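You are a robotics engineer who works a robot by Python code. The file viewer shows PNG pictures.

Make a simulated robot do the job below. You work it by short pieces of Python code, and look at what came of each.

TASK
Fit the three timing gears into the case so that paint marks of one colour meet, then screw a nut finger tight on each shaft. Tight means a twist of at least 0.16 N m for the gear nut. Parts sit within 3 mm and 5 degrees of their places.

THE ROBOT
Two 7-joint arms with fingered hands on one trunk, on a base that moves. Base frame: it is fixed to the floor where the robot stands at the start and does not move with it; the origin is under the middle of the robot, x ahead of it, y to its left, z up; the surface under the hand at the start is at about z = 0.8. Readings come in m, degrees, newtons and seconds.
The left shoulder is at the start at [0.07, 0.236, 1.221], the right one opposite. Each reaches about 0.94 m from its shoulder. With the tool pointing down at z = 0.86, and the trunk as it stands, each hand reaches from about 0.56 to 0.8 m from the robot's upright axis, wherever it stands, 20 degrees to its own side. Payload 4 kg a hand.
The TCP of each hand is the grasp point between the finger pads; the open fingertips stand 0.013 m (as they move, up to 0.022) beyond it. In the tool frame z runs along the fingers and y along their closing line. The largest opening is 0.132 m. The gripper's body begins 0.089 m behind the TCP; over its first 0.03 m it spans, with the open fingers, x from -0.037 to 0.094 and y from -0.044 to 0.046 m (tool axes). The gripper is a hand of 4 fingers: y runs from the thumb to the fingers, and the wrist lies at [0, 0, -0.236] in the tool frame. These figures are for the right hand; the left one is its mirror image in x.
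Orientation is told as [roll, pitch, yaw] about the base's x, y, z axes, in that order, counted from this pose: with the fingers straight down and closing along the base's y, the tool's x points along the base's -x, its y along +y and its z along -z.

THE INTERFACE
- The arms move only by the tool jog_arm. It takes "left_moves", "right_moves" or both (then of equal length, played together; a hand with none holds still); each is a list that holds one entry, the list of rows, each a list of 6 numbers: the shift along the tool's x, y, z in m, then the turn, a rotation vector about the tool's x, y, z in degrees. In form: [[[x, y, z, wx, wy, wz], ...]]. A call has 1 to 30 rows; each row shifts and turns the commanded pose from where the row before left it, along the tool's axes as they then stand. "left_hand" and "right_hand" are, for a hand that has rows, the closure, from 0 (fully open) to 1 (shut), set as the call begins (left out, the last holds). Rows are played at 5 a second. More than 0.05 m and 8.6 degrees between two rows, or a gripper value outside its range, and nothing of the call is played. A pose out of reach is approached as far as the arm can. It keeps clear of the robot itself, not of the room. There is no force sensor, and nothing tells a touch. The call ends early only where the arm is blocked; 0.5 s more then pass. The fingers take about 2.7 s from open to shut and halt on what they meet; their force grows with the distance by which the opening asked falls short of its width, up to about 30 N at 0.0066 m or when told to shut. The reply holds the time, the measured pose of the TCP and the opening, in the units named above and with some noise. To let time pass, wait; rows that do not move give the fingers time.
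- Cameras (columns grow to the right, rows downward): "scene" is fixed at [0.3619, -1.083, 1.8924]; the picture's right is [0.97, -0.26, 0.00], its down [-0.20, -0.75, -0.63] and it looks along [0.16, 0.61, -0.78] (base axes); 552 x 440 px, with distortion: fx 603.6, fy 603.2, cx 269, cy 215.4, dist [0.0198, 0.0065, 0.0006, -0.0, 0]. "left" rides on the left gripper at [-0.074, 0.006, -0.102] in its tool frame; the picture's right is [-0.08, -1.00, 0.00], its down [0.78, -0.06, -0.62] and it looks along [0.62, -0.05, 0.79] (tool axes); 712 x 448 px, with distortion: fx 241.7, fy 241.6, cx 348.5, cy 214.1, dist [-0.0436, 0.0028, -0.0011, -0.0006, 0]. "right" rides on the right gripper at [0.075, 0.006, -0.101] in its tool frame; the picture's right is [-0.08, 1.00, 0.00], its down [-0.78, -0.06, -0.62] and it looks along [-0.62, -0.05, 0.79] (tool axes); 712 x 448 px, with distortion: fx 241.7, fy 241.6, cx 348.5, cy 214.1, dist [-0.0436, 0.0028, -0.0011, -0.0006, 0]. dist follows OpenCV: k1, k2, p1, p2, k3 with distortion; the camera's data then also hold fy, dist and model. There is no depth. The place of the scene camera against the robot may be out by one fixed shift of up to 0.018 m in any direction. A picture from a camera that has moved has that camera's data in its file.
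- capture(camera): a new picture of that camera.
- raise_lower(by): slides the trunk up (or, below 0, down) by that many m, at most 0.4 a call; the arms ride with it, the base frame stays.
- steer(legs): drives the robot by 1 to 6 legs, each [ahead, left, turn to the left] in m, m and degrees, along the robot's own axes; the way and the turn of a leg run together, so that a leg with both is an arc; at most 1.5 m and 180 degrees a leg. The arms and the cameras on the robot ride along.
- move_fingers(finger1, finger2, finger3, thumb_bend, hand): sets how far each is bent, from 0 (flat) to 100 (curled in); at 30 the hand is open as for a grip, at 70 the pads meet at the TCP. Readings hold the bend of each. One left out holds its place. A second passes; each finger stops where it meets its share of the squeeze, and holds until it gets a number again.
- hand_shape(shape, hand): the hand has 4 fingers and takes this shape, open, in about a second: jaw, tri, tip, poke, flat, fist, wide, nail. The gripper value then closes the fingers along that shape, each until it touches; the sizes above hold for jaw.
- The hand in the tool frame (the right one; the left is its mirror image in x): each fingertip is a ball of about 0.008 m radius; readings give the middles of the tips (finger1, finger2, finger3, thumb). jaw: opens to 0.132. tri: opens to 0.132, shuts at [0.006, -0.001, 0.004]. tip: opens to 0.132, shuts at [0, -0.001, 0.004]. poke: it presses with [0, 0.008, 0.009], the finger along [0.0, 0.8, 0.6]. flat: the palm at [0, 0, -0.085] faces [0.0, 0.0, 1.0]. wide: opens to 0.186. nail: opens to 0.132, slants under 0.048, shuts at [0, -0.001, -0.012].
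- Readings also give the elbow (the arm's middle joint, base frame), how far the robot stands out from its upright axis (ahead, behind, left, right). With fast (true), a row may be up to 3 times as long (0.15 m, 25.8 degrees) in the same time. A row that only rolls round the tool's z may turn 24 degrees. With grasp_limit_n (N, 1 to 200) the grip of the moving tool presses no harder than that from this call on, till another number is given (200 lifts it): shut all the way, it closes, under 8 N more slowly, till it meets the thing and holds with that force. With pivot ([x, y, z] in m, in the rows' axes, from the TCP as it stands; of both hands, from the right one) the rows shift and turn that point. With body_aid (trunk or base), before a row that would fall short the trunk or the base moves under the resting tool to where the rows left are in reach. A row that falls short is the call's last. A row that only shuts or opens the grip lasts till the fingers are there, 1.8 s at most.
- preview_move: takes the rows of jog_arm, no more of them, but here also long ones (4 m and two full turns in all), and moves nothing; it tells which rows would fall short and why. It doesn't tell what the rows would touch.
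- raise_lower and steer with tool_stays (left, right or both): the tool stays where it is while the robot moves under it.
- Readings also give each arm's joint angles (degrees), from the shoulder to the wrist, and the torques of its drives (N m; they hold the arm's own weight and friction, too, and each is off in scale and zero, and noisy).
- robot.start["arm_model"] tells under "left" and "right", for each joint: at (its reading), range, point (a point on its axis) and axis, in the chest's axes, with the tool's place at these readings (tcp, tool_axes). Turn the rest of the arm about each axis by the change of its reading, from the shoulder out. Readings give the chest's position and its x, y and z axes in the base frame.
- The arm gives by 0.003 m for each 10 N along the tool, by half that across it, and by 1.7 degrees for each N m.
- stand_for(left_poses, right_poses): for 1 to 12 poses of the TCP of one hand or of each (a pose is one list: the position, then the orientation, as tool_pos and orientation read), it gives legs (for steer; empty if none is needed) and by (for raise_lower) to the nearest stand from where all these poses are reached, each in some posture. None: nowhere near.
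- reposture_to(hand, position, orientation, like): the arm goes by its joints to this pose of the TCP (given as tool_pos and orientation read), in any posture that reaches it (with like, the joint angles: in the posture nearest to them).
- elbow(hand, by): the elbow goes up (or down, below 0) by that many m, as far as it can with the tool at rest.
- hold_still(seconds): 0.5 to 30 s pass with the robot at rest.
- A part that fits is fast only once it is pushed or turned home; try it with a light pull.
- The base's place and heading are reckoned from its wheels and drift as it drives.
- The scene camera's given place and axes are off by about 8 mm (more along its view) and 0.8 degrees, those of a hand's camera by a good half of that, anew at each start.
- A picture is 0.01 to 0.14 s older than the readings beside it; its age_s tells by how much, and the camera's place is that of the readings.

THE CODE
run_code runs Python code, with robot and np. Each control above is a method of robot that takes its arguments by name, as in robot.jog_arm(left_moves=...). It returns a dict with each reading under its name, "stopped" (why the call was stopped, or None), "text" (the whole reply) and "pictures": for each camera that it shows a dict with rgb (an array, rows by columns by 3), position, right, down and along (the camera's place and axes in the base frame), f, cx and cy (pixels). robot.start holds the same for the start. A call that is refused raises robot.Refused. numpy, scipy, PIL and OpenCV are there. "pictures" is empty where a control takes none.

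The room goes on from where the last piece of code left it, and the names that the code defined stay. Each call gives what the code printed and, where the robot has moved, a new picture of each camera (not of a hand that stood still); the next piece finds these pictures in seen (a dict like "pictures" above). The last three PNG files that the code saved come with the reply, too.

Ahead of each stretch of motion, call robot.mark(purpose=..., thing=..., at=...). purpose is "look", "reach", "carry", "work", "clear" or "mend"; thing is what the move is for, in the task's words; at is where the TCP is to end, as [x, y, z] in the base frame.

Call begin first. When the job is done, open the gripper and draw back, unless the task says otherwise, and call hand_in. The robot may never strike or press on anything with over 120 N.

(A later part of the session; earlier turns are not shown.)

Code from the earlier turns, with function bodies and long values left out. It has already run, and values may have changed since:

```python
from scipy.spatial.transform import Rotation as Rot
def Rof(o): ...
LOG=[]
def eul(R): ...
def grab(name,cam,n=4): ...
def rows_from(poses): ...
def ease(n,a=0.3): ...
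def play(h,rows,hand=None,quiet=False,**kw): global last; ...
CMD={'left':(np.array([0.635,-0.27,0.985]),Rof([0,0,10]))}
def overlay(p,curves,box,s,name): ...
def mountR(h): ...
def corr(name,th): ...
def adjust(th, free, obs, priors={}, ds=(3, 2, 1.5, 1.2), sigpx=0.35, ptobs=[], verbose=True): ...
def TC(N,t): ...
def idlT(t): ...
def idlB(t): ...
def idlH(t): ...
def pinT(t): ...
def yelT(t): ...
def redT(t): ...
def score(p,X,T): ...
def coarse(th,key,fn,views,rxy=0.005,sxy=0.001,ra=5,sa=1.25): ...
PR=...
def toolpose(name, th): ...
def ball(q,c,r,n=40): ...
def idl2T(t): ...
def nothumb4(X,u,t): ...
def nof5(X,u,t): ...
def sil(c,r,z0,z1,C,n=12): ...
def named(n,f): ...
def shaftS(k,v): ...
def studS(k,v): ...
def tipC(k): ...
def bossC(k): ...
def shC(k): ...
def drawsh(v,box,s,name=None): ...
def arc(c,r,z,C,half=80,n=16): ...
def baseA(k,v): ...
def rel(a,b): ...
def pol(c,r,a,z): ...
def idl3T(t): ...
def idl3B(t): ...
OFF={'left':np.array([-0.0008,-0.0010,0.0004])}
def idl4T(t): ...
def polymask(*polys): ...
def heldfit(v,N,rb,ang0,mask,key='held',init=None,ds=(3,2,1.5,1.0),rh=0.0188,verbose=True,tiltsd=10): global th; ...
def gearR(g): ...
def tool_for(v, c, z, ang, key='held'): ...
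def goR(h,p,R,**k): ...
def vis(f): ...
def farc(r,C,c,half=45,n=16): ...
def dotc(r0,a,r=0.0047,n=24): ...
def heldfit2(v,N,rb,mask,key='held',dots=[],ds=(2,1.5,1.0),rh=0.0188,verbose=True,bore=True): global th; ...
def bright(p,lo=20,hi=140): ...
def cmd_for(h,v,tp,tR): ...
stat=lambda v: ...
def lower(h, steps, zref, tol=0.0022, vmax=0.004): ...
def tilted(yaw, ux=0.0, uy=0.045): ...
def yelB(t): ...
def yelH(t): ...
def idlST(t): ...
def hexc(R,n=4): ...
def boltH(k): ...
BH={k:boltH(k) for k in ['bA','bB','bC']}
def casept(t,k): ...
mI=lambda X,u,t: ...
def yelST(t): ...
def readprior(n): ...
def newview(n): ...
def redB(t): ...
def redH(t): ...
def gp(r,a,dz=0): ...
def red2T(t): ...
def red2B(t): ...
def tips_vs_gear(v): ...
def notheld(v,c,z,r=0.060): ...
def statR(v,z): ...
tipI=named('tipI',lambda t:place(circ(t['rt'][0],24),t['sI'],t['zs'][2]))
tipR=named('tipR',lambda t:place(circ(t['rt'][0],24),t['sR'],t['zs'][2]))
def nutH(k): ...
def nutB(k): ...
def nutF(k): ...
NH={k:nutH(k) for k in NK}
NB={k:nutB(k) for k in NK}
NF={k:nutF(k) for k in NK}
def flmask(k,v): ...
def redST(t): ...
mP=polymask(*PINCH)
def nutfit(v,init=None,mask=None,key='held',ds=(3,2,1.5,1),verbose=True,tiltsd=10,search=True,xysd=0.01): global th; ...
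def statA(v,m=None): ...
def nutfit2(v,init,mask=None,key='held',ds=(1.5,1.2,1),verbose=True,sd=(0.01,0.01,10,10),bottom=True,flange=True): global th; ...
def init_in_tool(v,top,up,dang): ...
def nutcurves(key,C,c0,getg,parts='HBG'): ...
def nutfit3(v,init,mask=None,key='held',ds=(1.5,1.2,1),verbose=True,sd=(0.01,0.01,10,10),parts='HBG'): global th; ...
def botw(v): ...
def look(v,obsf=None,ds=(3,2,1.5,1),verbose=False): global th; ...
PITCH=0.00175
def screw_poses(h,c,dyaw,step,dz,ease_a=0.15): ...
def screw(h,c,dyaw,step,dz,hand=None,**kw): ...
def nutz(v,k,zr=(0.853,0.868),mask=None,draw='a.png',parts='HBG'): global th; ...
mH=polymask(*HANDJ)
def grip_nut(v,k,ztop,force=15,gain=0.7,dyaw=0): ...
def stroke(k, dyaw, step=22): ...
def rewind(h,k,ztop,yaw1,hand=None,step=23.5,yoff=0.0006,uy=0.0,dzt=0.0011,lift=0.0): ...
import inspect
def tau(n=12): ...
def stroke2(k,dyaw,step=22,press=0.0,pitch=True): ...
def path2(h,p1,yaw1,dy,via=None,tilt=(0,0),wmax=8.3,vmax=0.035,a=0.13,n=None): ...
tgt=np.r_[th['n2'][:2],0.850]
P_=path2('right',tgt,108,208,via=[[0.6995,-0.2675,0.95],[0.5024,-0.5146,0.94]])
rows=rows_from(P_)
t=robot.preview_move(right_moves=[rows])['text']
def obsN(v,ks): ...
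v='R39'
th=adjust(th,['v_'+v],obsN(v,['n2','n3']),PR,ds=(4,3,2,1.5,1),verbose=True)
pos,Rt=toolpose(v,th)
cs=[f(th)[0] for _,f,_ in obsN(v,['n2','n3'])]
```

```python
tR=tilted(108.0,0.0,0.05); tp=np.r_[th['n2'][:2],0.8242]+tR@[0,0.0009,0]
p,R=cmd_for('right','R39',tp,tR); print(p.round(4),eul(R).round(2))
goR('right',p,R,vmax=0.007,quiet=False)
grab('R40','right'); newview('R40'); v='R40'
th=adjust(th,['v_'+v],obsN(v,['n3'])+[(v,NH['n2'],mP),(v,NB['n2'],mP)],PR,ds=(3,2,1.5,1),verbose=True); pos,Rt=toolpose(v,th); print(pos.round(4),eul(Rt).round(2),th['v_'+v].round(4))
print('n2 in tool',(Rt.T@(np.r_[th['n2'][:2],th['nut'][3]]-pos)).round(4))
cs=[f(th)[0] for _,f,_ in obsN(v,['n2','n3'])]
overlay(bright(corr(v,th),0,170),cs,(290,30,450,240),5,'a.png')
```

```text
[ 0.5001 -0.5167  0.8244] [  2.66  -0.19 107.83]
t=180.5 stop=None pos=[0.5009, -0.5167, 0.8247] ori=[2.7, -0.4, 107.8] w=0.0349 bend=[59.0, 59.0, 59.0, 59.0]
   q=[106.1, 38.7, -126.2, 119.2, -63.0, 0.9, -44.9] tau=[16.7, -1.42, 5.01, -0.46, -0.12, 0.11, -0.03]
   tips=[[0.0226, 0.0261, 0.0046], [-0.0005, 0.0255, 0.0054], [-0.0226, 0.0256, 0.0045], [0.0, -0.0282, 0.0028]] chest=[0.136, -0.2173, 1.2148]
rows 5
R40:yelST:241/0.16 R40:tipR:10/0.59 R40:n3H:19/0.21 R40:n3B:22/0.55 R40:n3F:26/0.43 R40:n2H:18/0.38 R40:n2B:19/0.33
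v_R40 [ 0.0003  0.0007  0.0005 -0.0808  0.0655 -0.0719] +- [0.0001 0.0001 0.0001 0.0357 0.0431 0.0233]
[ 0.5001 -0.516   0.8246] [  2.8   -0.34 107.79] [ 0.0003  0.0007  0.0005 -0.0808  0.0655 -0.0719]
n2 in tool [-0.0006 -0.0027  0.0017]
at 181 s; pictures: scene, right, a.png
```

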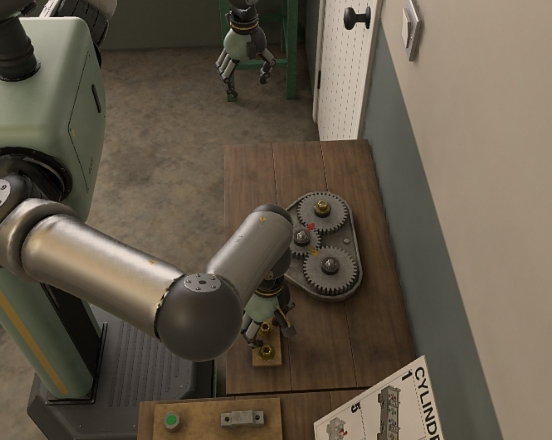

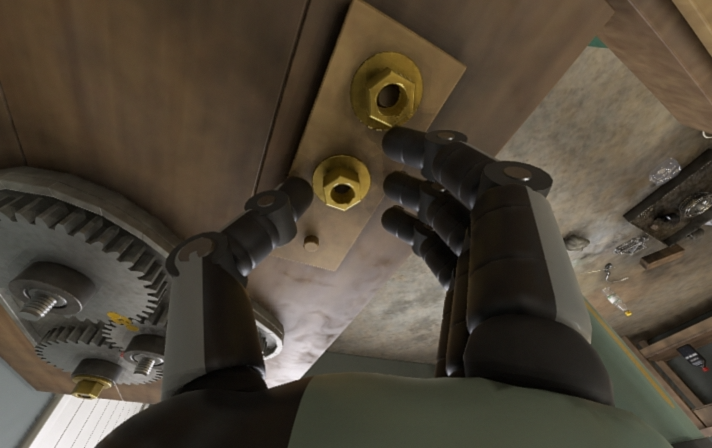

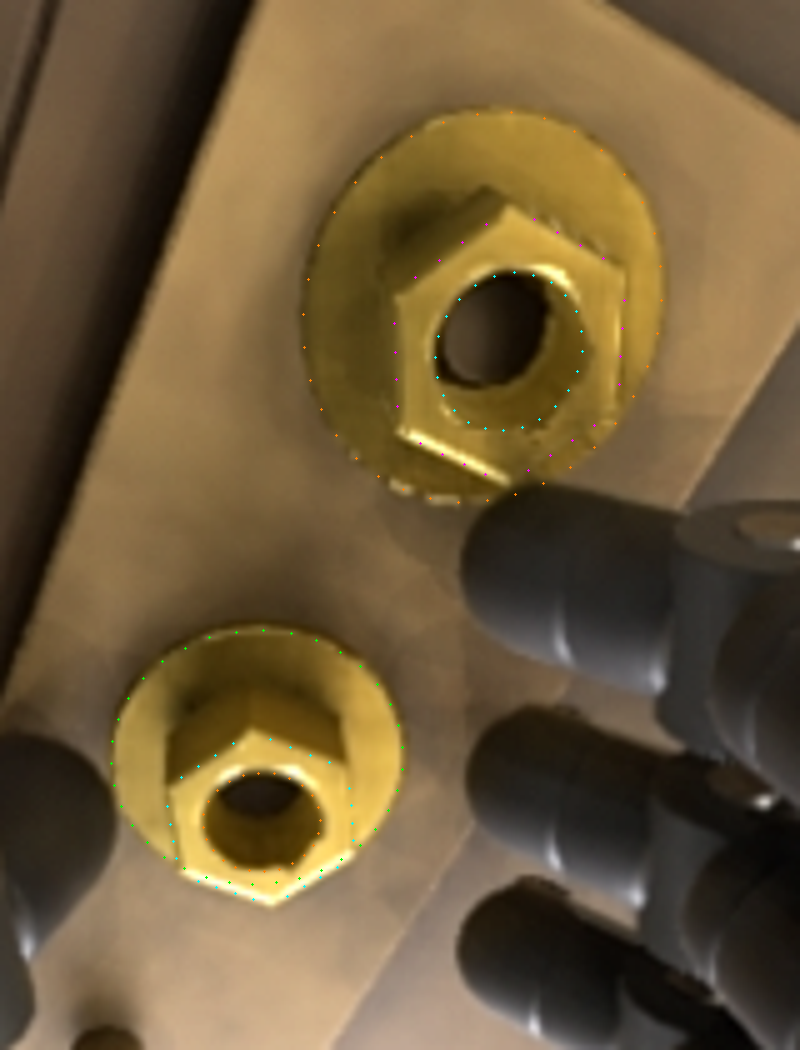

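```python
p0,R0_=CMD['right']; p1=p0+R0_@[-0.0003,-0.0012,0]
play('right',rows_from([(p0,R0_),(p1,R0_)])+[[0]*6]*4,hand=0.9,grasp_limit_n=10); CMD['right']=(p1,R0_)
grab('R41','right'); newview('R41'); v='R41'
th=adjust(th,['v_'+v],obsN(v,['n3']),PR,ds=(3,2,1.5,1),verbose=True); pos,Rt=toolpose(v,th); print(pos.round(4),eul(Rt).round(2),th['v_'+v].round(4))
print('n2 in tool',(Rt.T@(np.r_[th['n2'][:2],th['nut'][3]]-pos)).round(4))
cs=[f(th)[0] for _,f,_ in obsN(v,['n2'])]
overlay(bright(corr(v,th),0,170),cs,(290,120,410,230),9,'a.png')
```

```text
t=182.0 stop=None pos=[0.5035, -0.5141, 0.8248] ori=[2.6, -0.4, 107.8] w=0.0148 bend=[69.0, 65.0, 69.0, 66.0]
   q=[106.0, 38.4, -126.1, 119.0, -62.9, 1.0, -44.8] tau=[16.75, -0.56, 4.42, 0.19, -0.6, 0.73, 0.01]
   tips=[[0.0228, 0.0108, 0.0028], [-0.0001, 0.0172, 0.0048], [-0.0226, 0.0096, 0.0037], [-0.0002, -0.0142, 0.0029]] chest=[0.1364, -0.2172, 1.2148]
R41:yelST:233/0.16 R41:tipR:13/0.55 R41:n3H:23/0.14 R41:n3B:18/0.51 R41:n3F:22/0.31
v_R41 [ 0.0001 -0.0007 -0.001  -0.1475 -0.0773 -0.0118] +- [0.0001 0.0001 0.0001 0.0357 0.0475 0.0242]
[ 0.5024 -0.5144  0.825 ] [  2.74  -0.35 107.82] [ 0.0001 -0.0007 -0.001  -0.1475 -0.0773 -0.0118]
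n2 in tool [ 0.0003 -0.      0.0023]
at 182 s; pictures: scene, right, a.png
```

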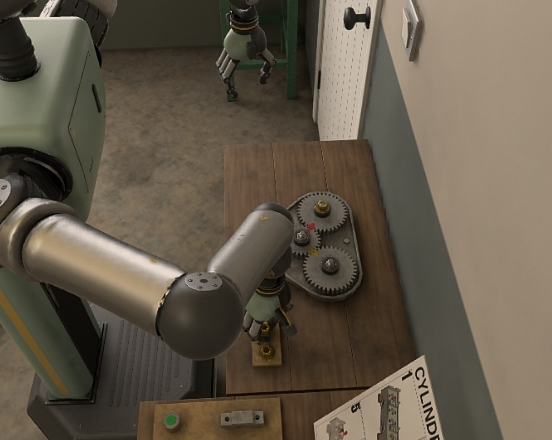

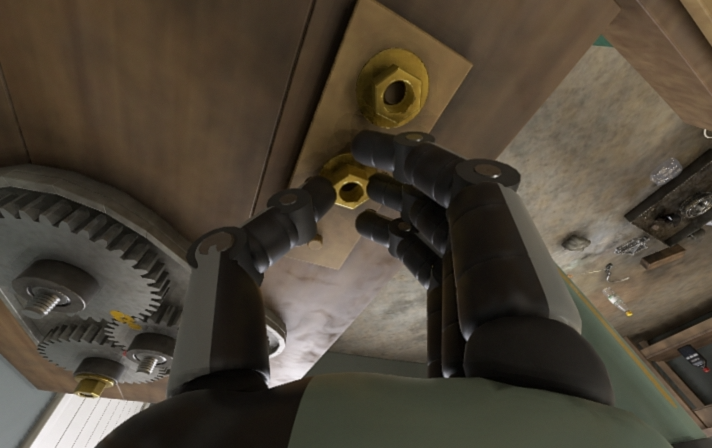

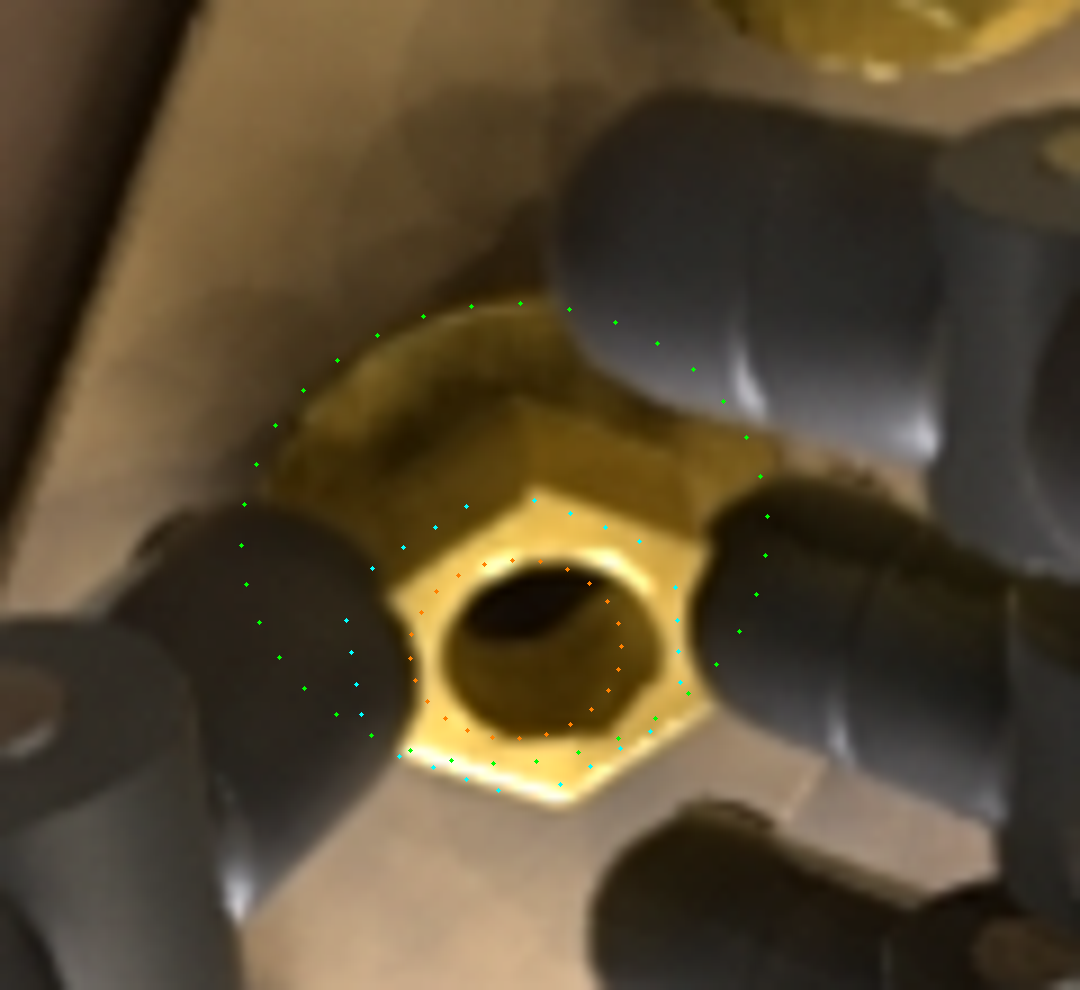

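```python
import cv2
def mkmask(polys):
    M=np.full((448,712),255,np.uint8)
    for P in polys: cv2.fillPoly(M,[np.array(P,np.float32).round().astype(np.int32)],0)
    return lambda X,u,t: M[np.clip(u[:,1].round().astype(int),0,447),np.clip(u[:,0].round().astype(int),0,711)]>0
z=lambda P:[(290+x/9,120+y/9) for x,y in P]
mJ9=mkmask([z([(0,560),(150,490),(260,480),(350,520),(410,590),(440,670),(420,770),(250,950),(0,990)]),
            z([(1080,60),(680,70),(560,140),(530,270),(570,380),(680,430),(800,450),(720,490),(670,600),(690,700),(820,790),(1080,850)]),
            z([(570,990),(580,860),(700,785),(1080,860),(1080,990)])])
cs=nutfit3('R41',init_in_tool('R41',(0.0003,0.0018,0.0022),(0,0.08),0),mask=mJ9,parts='HBG')
overlay(bright(corr('R41',th),0,170),cs,(290,120,410,230),9,'a.png'); print(th['held'])
```

```text
R41:H:22/0.16 R41:B:28/0.25 R41:G:7/0.10
held [  0.5004  -0.5154   0.8237 107.2148   1.2147  -4.2478] +- [0.0002 0.0006 0.0009 2.0356 1.3797 1.4531]
top in tool [0.0004 0.0021 0.0013] up in tool [-0.0085  0.1246 -0.9922] tilt deg 4.42 ang-yaw -0.6
[  0.5004054   -0.51543006   0.82370884 107.2148492    1.21473338  -4.24783434]
at 182 s; pictures: a.png
```

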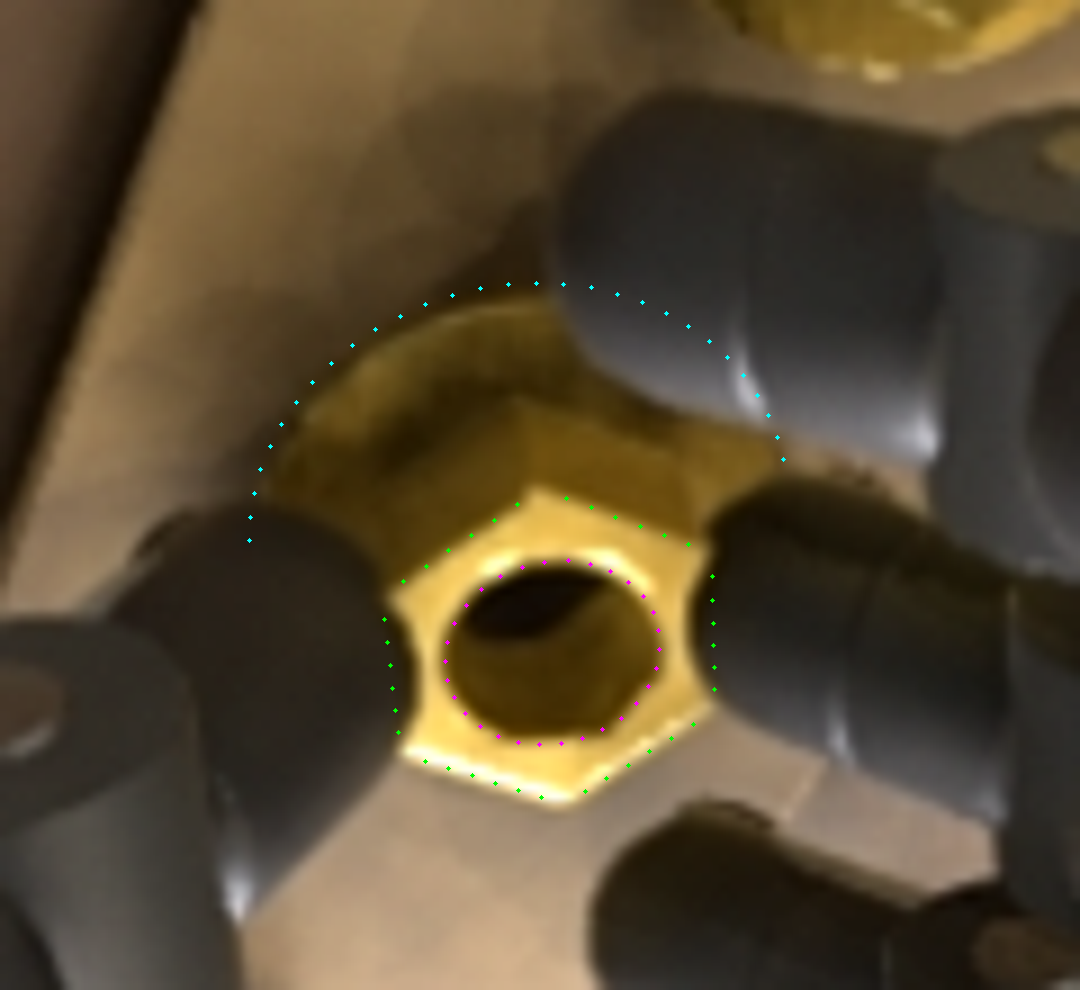

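```python
robot.mark(purpose='carry',thing='gear nut',at=[0.632,-0.3318,0.863])
p0,R0_=CMD['right']; sh=R0_@[0,-0.0012,0]
L=[(p0,R0_)]+[(p0+sh+[0,0,dz],R0_) for dz in (0.003,0.009,0.017)]
sv=CMD['right']; CMD['right']=L[-1]
tR=tilted(230,0.0,0.09); e=eul(tR); tp=np.r_[th['sI'][:2],0.875]-tR@[0.0004,0.001,0]*[1,1,0]-OFF['right']
P_=path2('right',tp,230,122,via=[np.r_[L[-1][0][:2],0.915],np.r_[tp[:2],0.925]],tilt=e[:2],a=0.2)
CMD['right']=sv
P_=L[:-1]+P_; rows=rows_from(P_); print(len(rows)); print(np.array([np.r_[p,eul(R)[2]] for p,R in P_]).round(3))
t=robot.preview_move(right_moves=[rows])['text']; print(t)
if t.startswith('every row is in reach') and len(rows)<=30:
    play('right',rows); CMD['right']=P_[-1]
    look('R42',obsf=lambda v:[(v,f,mH) for f in (idlST,yelST,redST,pinT,tipR,BH['bA'],BH['bB'],BH['bC'])],verbose=True)
    cs=nutfit3('R42',init_in_tool('R42',(0.0004,0.0021,0.0013),(0,0.1),0),mask=mJ9,parts='HBG')
    overlay(bright(corr('R42',th),0,170),cs+[tipI(th)[0]],(290,120,410,230),9,'a.png'); print(th['held'])
```

```text
21
[[   0.501   -0.516    0.824  107.828]
 [   0.502   -0.516    0.827  107.828]
 [   0.502   -0.516    0.833  107.828]
 [   0.502   -0.516    0.841  107.828]
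 [   0.502   -0.515    0.845  109.906]
 [   0.503   -0.514    0.853  114.214]
 [   0.506   -0.51     0.863  120.752]
 [   0.512   -0.502    0.873  128.779]
 [   0.521   -0.489    0.883  136.806]
 [   0.531   -0.475    0.891  144.833]
 [   0.541   -0.46     0.897  152.86 ]
 [   0.552   -0.445    0.901  160.887]
 [   0.562   -0.429    0.904  168.914]
 [   0.573   -0.414    0.906  176.941]
 [   0.584   -0.398    0.906 -175.032]
 [   0.595   -0.383    0.905 -167.005]
 [   0.606   -0.367    0.903 -158.978]
 [   0.616   -0.352    0.899 -150.951]
 [   0.624   -0.341    0.893 -142.924]
 [   0.629   -0.334    0.886 -136.386]
 [   0.631   -0.332    0.879 -132.078]
 [   0.631   -0.331    0.875 -130.   ]]
every row is in reach
right fingertips at the last pose, as now bent (base frame): [[0.655, -0.32, 0.873], [0.645, -0.342, 0.871], [0.625, -0.355, 0.872], [0.621, -0.321, 0.87]]
t=186.7 stop=None pos=[0.6322, -0.3294, 0.8745] ori=[5.1, -0.2, -129.9] w=0.0148 bend=[69.0, 64.0, 69.0, 66.0]
   q=[112.8, 0.7, -125.4, 96.1, -55.9, 14.9, -149.7] tau=[19.55, 3.5, 4.67, -3.12, -0.28, -0.06, -0.02]
   tips=[[0.023, 0.0111, 0.0042], [-0.0001, 0.0172, 0.0048], [-0.0228, 0.011, 0.0035], [-0.0002, -0.0142, 0.0029]] chest=[0.1365, -0.216, 1.2167]
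R42:idlST:112/0.19 R42:yelST:20/0.58 R42:redST:144/0.22 R42:pinT:48/0.11 R42:tipR:0/0.00 R42:bA:24/0.28 R42:bB:16/0.14 R42:bC:23/0.49
v_R42 [-0.0003 -0.0018 -0.0008 -0.0449 -0.0062  0.0105] +- [0.0002 0.0002 0.0001 0.0572 0.0516 0.0356]
R42 tool [ 0.6319 -0.3304  0.8741] [   5.09   -0.32 -130.  ] v [-0.0003 -0.0018 -0.0008 -0.0449 -0.0062  0.0105]
R42:H:24/0.09 R42:B:24/0.52 R42:G:13/0.26
held [   0.6335   -0.3328    0.871  -130.9474    0.0857    1.7322] +- [0.0003 0.0003 0.0007 1.7679 0.813  1.4885]
top in tool [-0.0009  0.0024  0.0033] up in tool [ 0.0126  0.1126 -0.9936] tilt deg 1.73 ang-yaw -0.95
[   0.63345405   -0.33283156    0.8710333  -130.9473781     0.0857064     1.73220421]
at 187 s; pictures: scene, right, a.png
```

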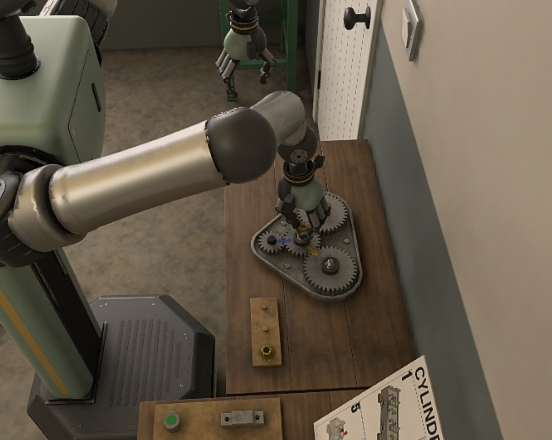

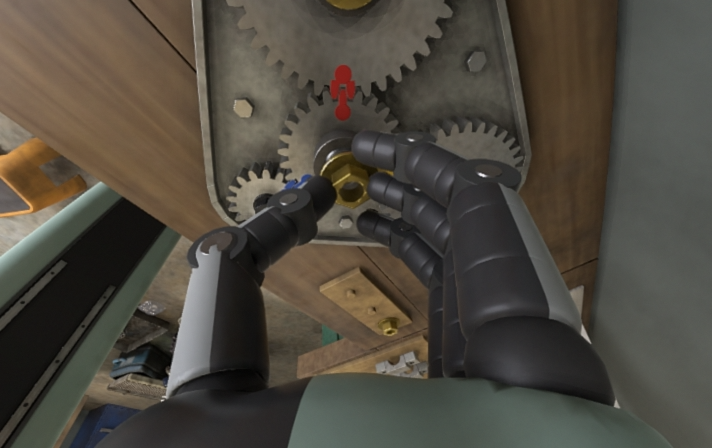

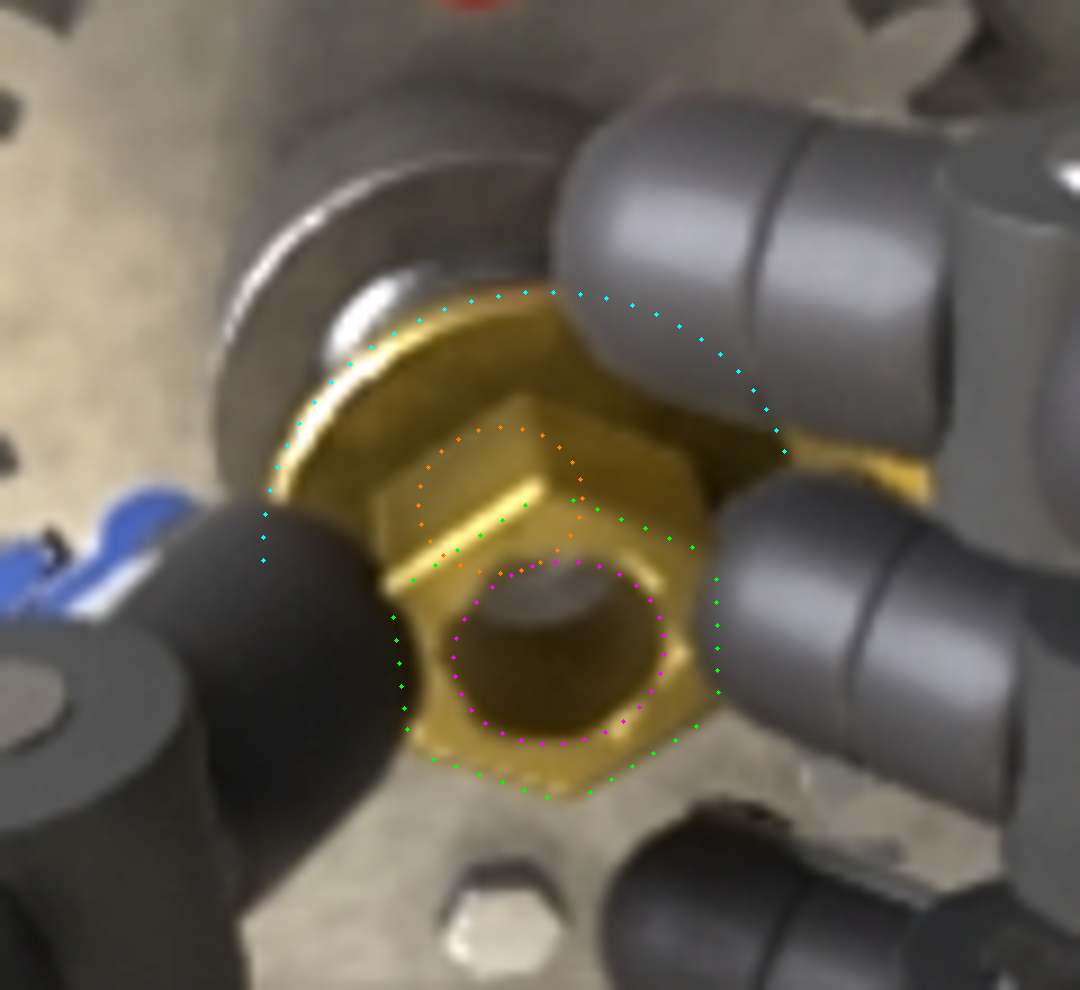

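```python
print(th['nm'])
for v in ['R41','R42']:
  for parts in ['HBG','HBGU']:
    cs=nutfit3(v,init_in_tool(v,(0.0002,0.0021,0.0017),(0,0.11),0),mask=mJ9,parts=parts,sd=(0.002,0.0002,5,5))
overlay(bright(corr('R42',th),0,170),cs+[tipI(th)[0]],(290,120,410,230),9,'a.png'); print(th['held'])
g=th['held']; b=g[:3]-0.0133*gearR(g)[:,2]; print('bottom',b.round(4),'err',(b[:2]-th['sI']).round(4))
```

```text
[ 0.01077127  0.00620868  0.0162     -0.0116      0.01684947 -0.01321242  0.0061     -0.014     ]
R41:H:22/0.17 R41:B:28/0.25 R41:G:6/0.25
held [  0.5003  -0.5152   0.8234 107.2479   1.5331  -4.2133] +- [0.0001 0.0001 0.0002 1.9291 1.0527 1.4067]
top in tool [0.0002 0.0021 0.0017] up in tool [-0.0031  0.1257 -0.9921] tilt deg 4.48 ang-yaw -0.57
R41:H:22/0.20 R41:B:28/0.22 R41:G:9/0.47 R41:U:4/0.23
held [  0.5004  -0.5152   0.8233 108.0505   1.8274  -2.3685] +- [0.0001 0.0001 0.0002 1.9915 1.0313 1.0997]
top in tool [0.0002 0.0021 0.0017] up in tool [ 0.0117  0.0968 -0.9952] tilt deg 2.99 ang-yaw 0.23
R42:H:23/0.15 R42:B:23/0.48 R42:G:13/0.23
held [   0.634    -0.3321    0.8725 -130.6482   -0.2116    0.196 ] +- [0.0001 0.0001 0.0002 1.8298 0.8629 1.1777]
top in tool [-0.      0.0025  0.0018] up in tool [-0.0006  0.0889 -0.996 ] tilt deg 0.29 ang-yaw -0.65
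R42:H:23/0.32 R42:B:25/0.51 R42:G:13/0.28 R42:U:12/0.08
held [   0.634    -0.3321    0.8725 -130.1767   -1.0389    1.0762] +- [0.0001 0.0001 0.0002 1.9597 0.6634 0.6923]
top in tool [0.     0.0025 0.0018] up in tool [ 0.0203  0.0914 -0.9956] tilt deg 1.5 ang-yaw -0.18
[   0.63396125   -0.33207961    0.87249694 -130.1766794    -1.03894127    1.07618334]
bottom [ 0.6337 -0.3323  0.8592] err [ 0.0017 -0.0005]
at 187 s; pictures: a.png
```

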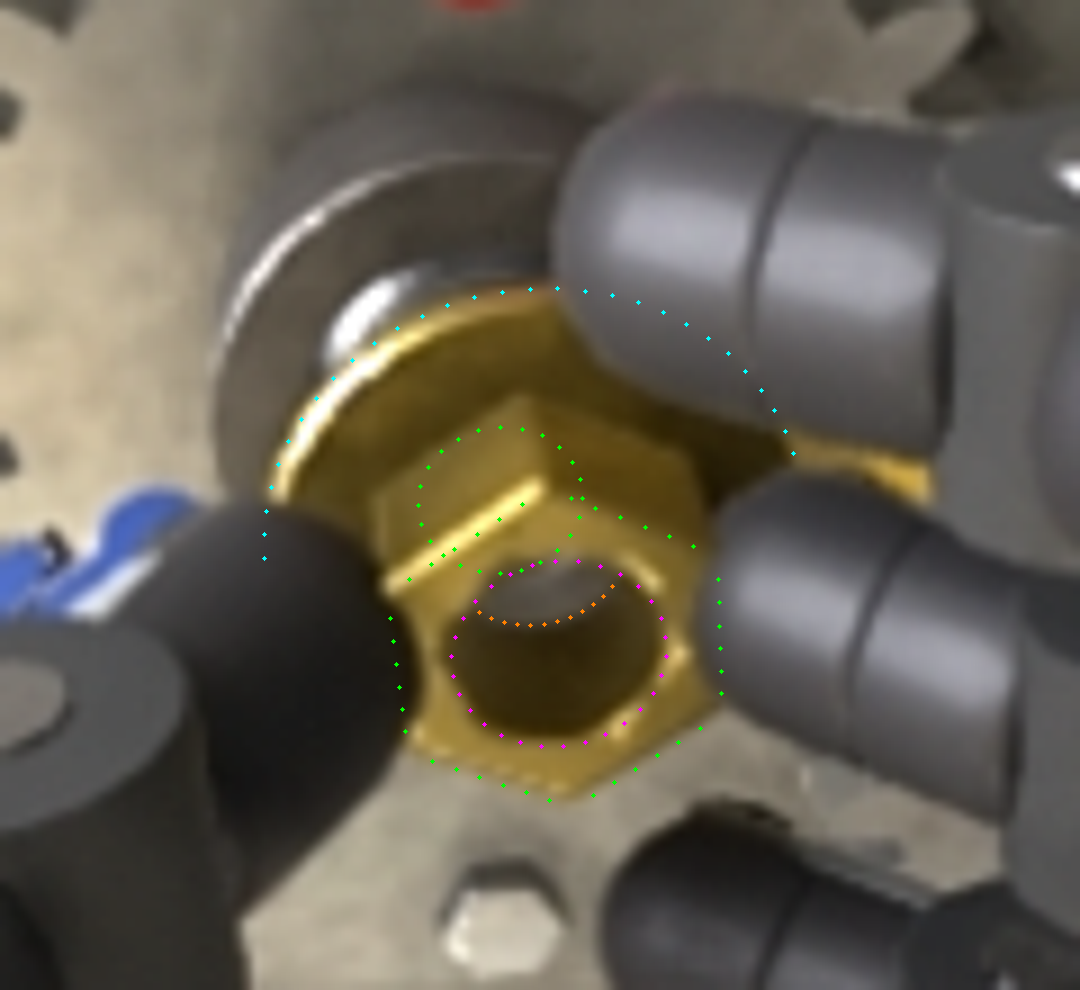

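```python
BOT=np.array([0.0,0.0010,0.0150])
def statB(v): return [(v,f,mH) for f in (idlST,yelST,redST,pinT,tipR,BH['bA'],BH['bB'],BH['bC'])]
b=botw('R42'); d=np.r_[th['sI'][:2],0.8530]-b; print(b.round(4),d.round(4))
p0,R0_=CMD['right']; P_=[(p0,R0_),(p0+d*[0.7,0.7,0.35],R0_),(p0+d*[1,1,0.75],R0_),(p0+d,R0_)]
play('right',rows_from(P_)); CMD['right']=P_[-1]
look('R43',obsf=statB); b=botw('R43'); print('bottom',b.round(4),'err',(b[:2]-th['sI']).round(4))
cs=nutfit3('R43',init_in_tool('R43',(0.0001,0.0022,0.0018),(0.01,0.095),0),mask=mJ9,parts='HBGU',sd=(0.002,0.0002,5,5))
overlay(bright(corr('R43',th),0,170),cs+[tipI(th)[0]],(290,120,410,230),9,'a.png')
```

```text
[ 0.6337 -0.332   0.8592] [-0.0017  0.0002 -0.0062]
t=187.8 stop=None pos=[0.6305, -0.329, 0.8682] ori=[5.1, -0.1, -130.0] w=0.0132 bend=[68.0, 65.0, 68.0, 66.0]
   q=[112.3, 0.7, -125.6, 96.3, -55.6, 14.1, -149.3] tau=[19.2, 3.72, 4.72, -2.87, -0.16, -0.12, -0.01]
   tips=[[0.0235, 0.0135, 0.004], [-0.0001, 0.0172, 0.0048], [-0.0237, 0.0114, 0.0056], [0.0, -0.0163, 0.004]] chest=[0.1365, -0.2159, 1.2167]
R43 tool [ 0.6297 -0.3299  0.8685] [   5.03   -0.33 -130.07] v [-0.0015 -0.0014 -0.001   0.0707  0.0425  0.0547]
bottom [ 0.6314 -0.3315  0.8537] err [-0.0006  0.0003]
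R43:H:21/0.33 R43:B:24/0.52 R43:G:14/0.12 R43:U:12/0.12
held [   0.6311   -0.3308    0.8668 -128.3401   -2.7237   -0.9947] +- [0.0001 0.0001 0.0002 2.3465 0.6417 0.7885]
top in tool [0.0003 0.0015 0.0018] up in tool [ 0.0194  0.0439 -0.9988] tilt deg 2.9 ang-yaw 1.73
at 188 s; pictures: scene, right, a.png
```

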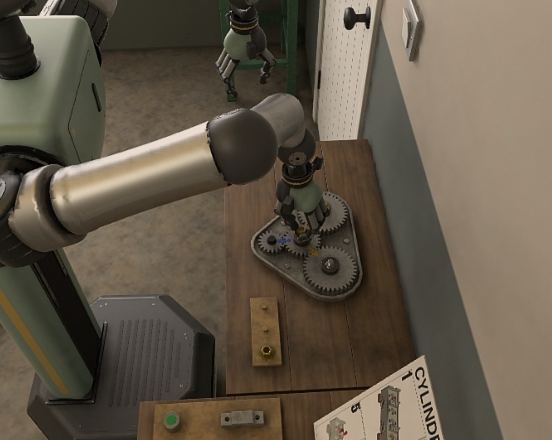

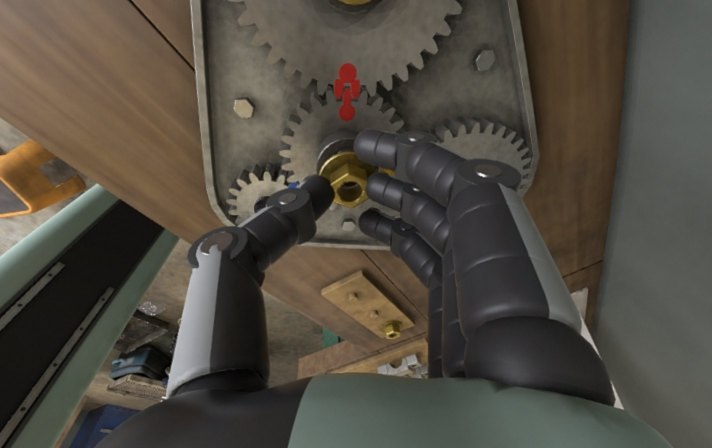

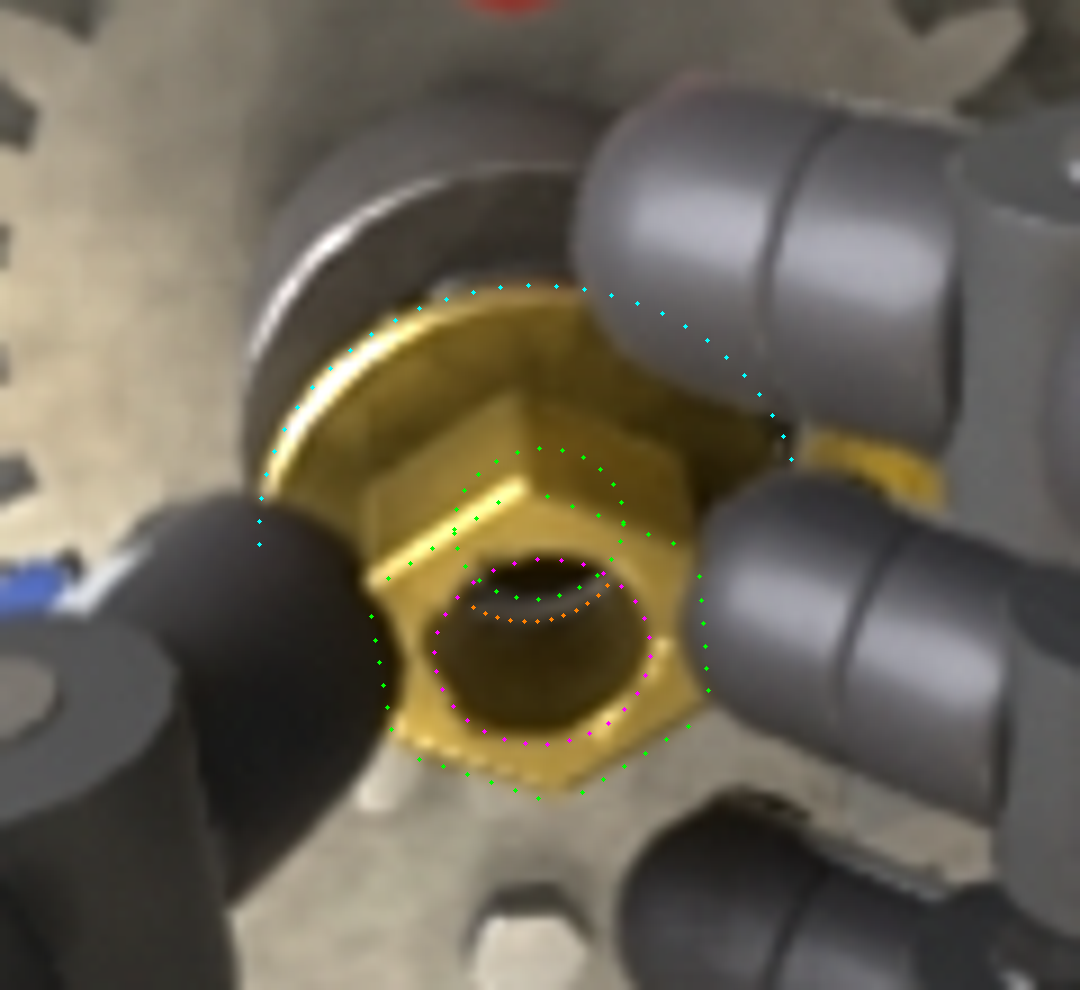

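```python
g=th['held'].copy(); pos,Rt=toolpose('R43',th)
th['held']=init_in_tool('R43',(0.0002,0.0013,0.0018),(0.012,0.048),1.0); g=th['held']
tp,tR=tool_for('R43',th['sI'],0.8660,g[3]); p1,R1=cmd_for('right','R43',tp,tR); print((p1-CMD['right'][0]).round(4),eul(R1).round(2))
p0,R0_=CMD['right']; Rm=Rot.from_matrix([R0_,R1]).mean().as_matrix()
P_=[(p0,R0_),((p0+p1)/2,Rm),(p1,R1)]+[(p1-[0,0,dz],R1) for dz in (0.0012,0.0027,0.0040,0.0048)]
play('right',rows_from(P_)); CMD['right']=P_[-1]; print(CMD['right'][0].round(4))
look('R44',obsf=statB)
cs=nutfit3('R44',init_in_tool('R44',(0.0002,0.0013,0.0018),(0.012,0.048),1),mask=mJ9,parts='HBG',sd=(0.002,0.0005,5,5)); print('off axis',(th['held'][:2]-th['sI']).round(4))
overlay(bright(corr('R44',th),0,170),cs+[tipI(th)[0]],(290,120,410,230),9,'a.png')
```

```text
[ 0.0011 -0.0011 -0.0008] [   2.86    1.02 -130.02]
t=189.5 stop=None pos=[0.6318, -0.3295, 0.8624] ori=[2.9, 1.1, -130.0] w=0.014 bend=[67.0, 65.0, 67.0, 66.0]
   q=[111.3, 2.4, -125.8, 95.8, -54.0, 14.6, -150.9] tau=[18.74, 2.37, 4.86, -3.1, -0.02, -0.26, 0.13]
   tips=[[0.0235, 0.0135, 0.004], [-0.0001, 0.0167, 0.0061], [-0.0229, 0.013, 0.0045], [-0.0003, -0.0166, 0.0039]] chest=[0.1363, -0.216, 1.2167]
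[ 0.6305 -0.3321  0.8636]
R44 tool [ 0.6312 -0.3312  0.8635] [   2.87    0.93 -130.04] v [-0.0004 -0.0003 -0.0001 -0.003   0.0514 -0.0081]
R44:H:22/0.23 R44:B:25/0.44 R44:G:13/0.18
held [   0.6321   -0.3319    0.8615 -129.6594   -1.3154    0.468 ] +- [0.0002 0.0002 0.0004 2.0656 0.8828 1.1696]
top in tool [-0.      0.0011  0.0021] up in tool [ 0.0391  0.0416 -0.9984] tilt deg 1.4 ang-yaw 0.38
off axis [ 0.0001 -0.0002]
at 189 s; pictures: scene, right, a.png
```

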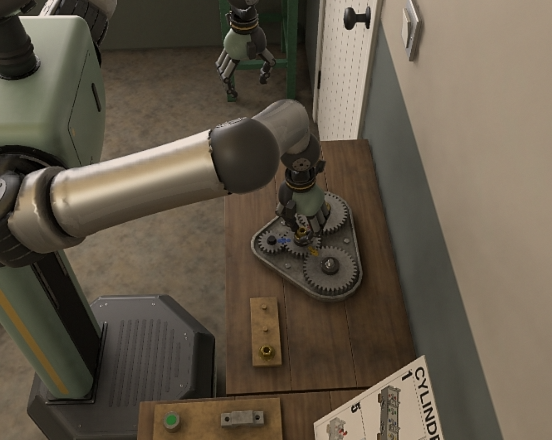

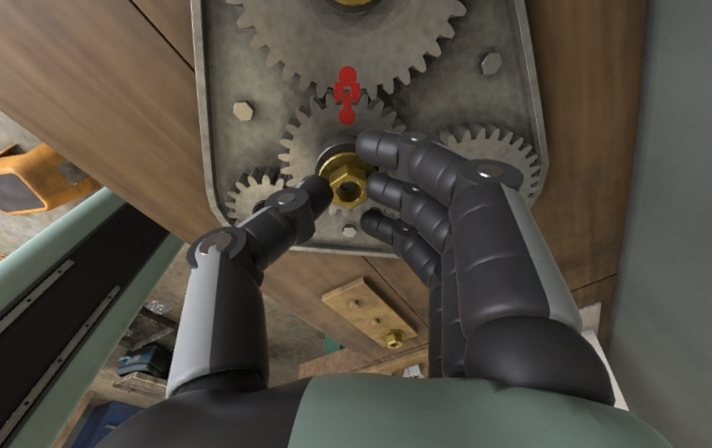

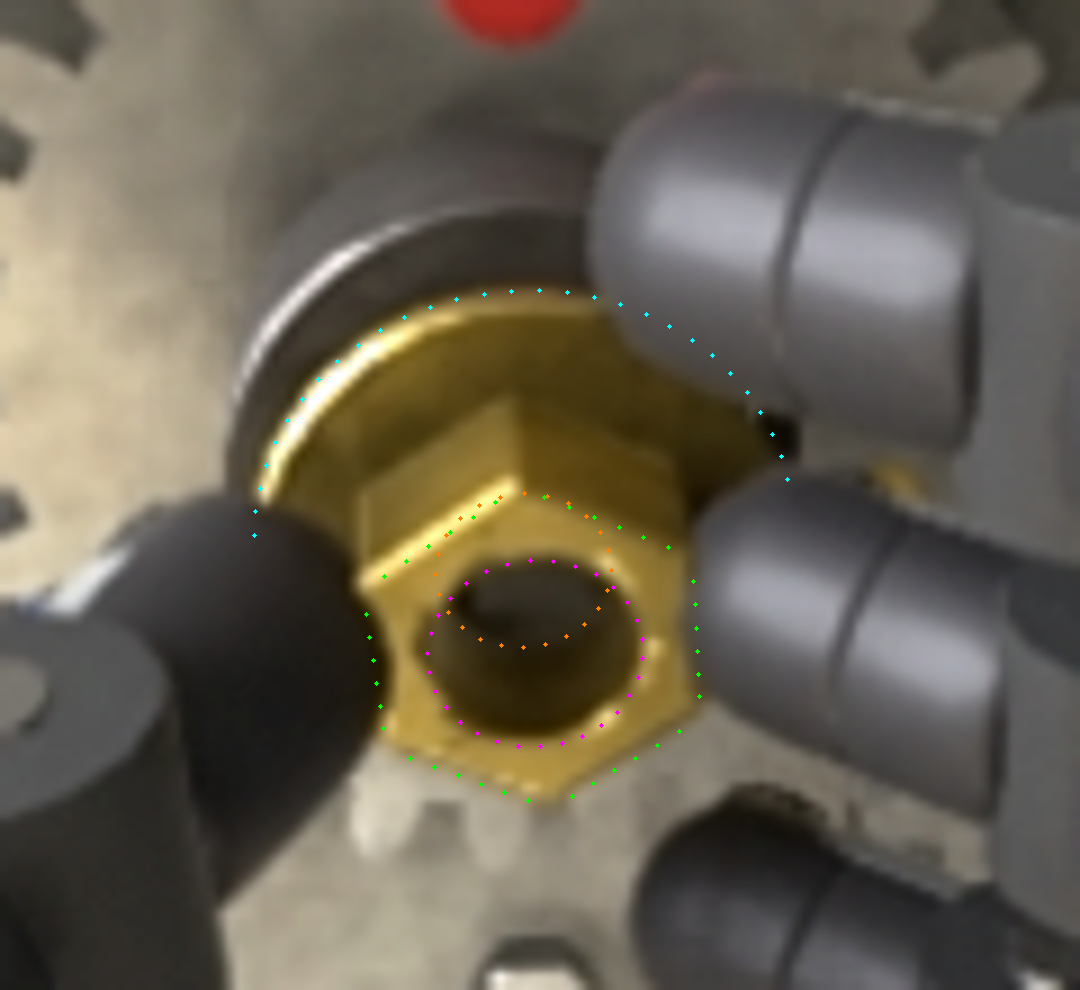

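```python
def stroke3(k,dyaw,step=22,noff=(0,0.0005),press=0.0,a0=0.15,a1=0.15,pitch=1.0,nblend=6):
    p0,R0_=CMD['right']; c=np.r_[th[k][:2],0]
    for n in range(3,31):
        t=(np.arange(n)+.5)/n; v=np.minimum(1,np.minimum(t/a0,(1-t)/a1)+0.12); s=np.r_[0,np.cumsum(v)]; s/=s[-1]
        if np.diff(s).max()*abs(dyaw)<=step: break
    nom=lambda R:(c-R@[noff[0],noff[1],0]-OFF['right'])[:2]
    e0=p0[:2]-nom(R0_); out=[]
    for i,x in enumerate(s):
        R=Rot.from_euler('z',dyaw*x,degrees=True).as_matrix()@R0_
        out.append((np.r_[nom(R)+e0*max(0,1-i/nblend),p0[2]+pitch*PITCH*dyaw*x/360-press*min(1,i/2)],R))
    play('right',rows_from(out)); CMD['right']=out[-1]; print('rows',n,'cmd',out[-1][0].round(4),eul(out[-1][1]).round(1))
robot.mark(purpose='work',thing='gear nut',at=[0.632,-0.3318,0.856])
stroke3('sI',-322,step=20,noff=(0,0.0010),press=0.0012,a0=0.4,nblend=10)
look('R45',obsf=statB)
g=nutz('R45','sI',zr=(0.857,0.865),mask=mJ9,parts='HBG')
```

```text
t=194.2 stop=None pos=[0.6307, -0.3299, 0.8609] ori=[2.5, 0.9, -92.5] w=0.0134 bend=[67.0, 65.0, 67.0, 66.0]
   q=[95.7, 10.2, -104.8, 92.1, -74.3, 2.8, 161.1] tau=[19.84, -0.03, 7.01, -1.4, 0.69, -0.47, 0.08]
   tips=[[0.0235, 0.0135, 0.004], [-0.0001, 0.0167, 0.0061], [-0.0229, 0.013, 0.0045], [-0.0003, -0.0166, 0.0039]] chest=[0.1357, -0.217, 1.2144]
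rows 21 cmd [ 0.631  -0.3314  0.8608] [  2.9   1.  -92. ]
R45 tool [ 0.6313 -0.3305  0.8608] [  2.48   0.79 -92.4 ] v [-0.0004 -0.0006 -0.0005  0.0056  0.0406  0.0232]
nut [ 0.6321 -0.3318  0.8594 44.9343 -0.0126 -0.0117] in tool [-0.0013  0.0007  0.0014] hex-yaw 17.3
at 194 s; pictures: scene, right, a.png
```

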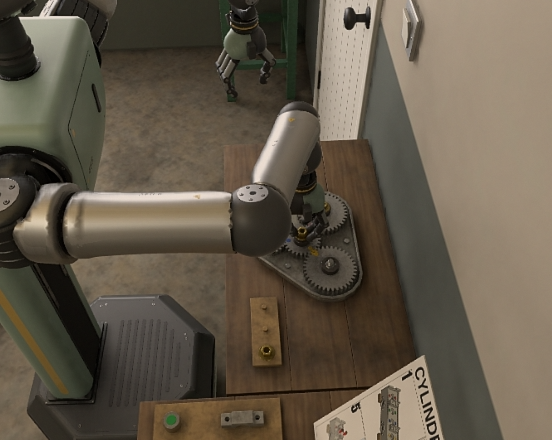

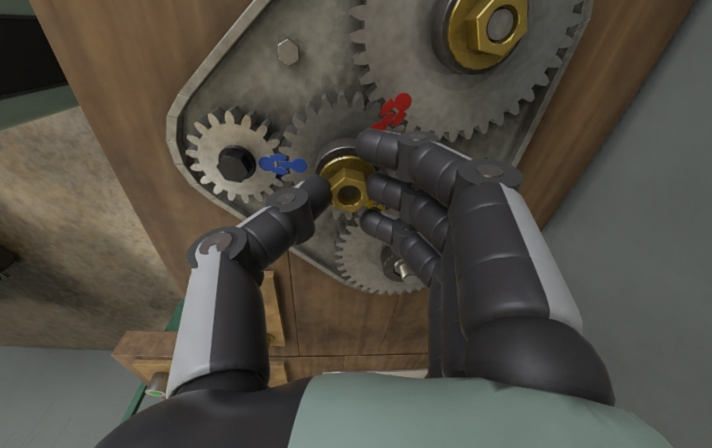

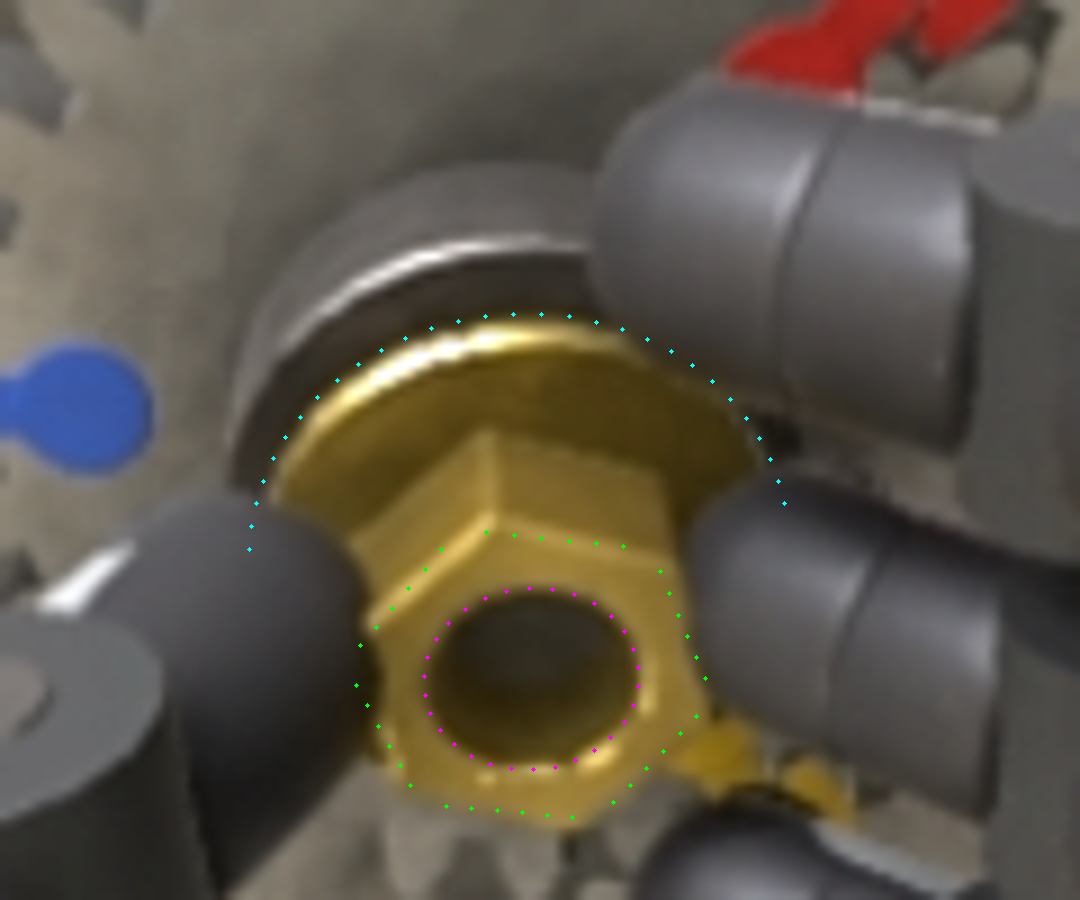

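```python
play('right',[[0]*6],hand=0.73,quiet=True)
rewind('right','sI',0.8598,223.0,uy=0.06,yoff=-0.0003)
look('R46',obsf=statB); g=nutz('R46','sI',zr=(0.857,0.865),parts='HBG')
```

```text
t=199.3 stop=None pos=[0.633, -0.3283, 0.8597] ori=[3.6, -0.2, -136.9] w=0.0363 bend=[59.0, 59.0, 59.0, 59.0]
   q=[113.5, -1.3, -129.9, 94.7, -50.5, 17.6, -141.9] tau=[19.99, 3.23, 4.01, -2.97, -0.12, 0.02, 0.01]
   tips=[[0.0234, 0.0253, 0.0047], [0.0001, 0.0259, 0.0053], [-0.0225, 0.026, 0.0044], [0.0003, -0.0282, 0.003]] chest=[0.1359, -0.2148, 1.2153]
rows 16 turn 315.0
R46 tool [ 0.6321 -0.3299  0.8596] [   3.51   -0.35 -136.91] v [-0.0005 -0.0025 -0.0008  0.0355  0.0999 -0.0824]
nut [ 0.632  -0.3318  0.8599 35.4296 -0.0676  0.0609] in tool [-0.0014  0.0013 -0.0002] hex-yaw -7.7
at 199 s; pictures: scene, right, a.png
```

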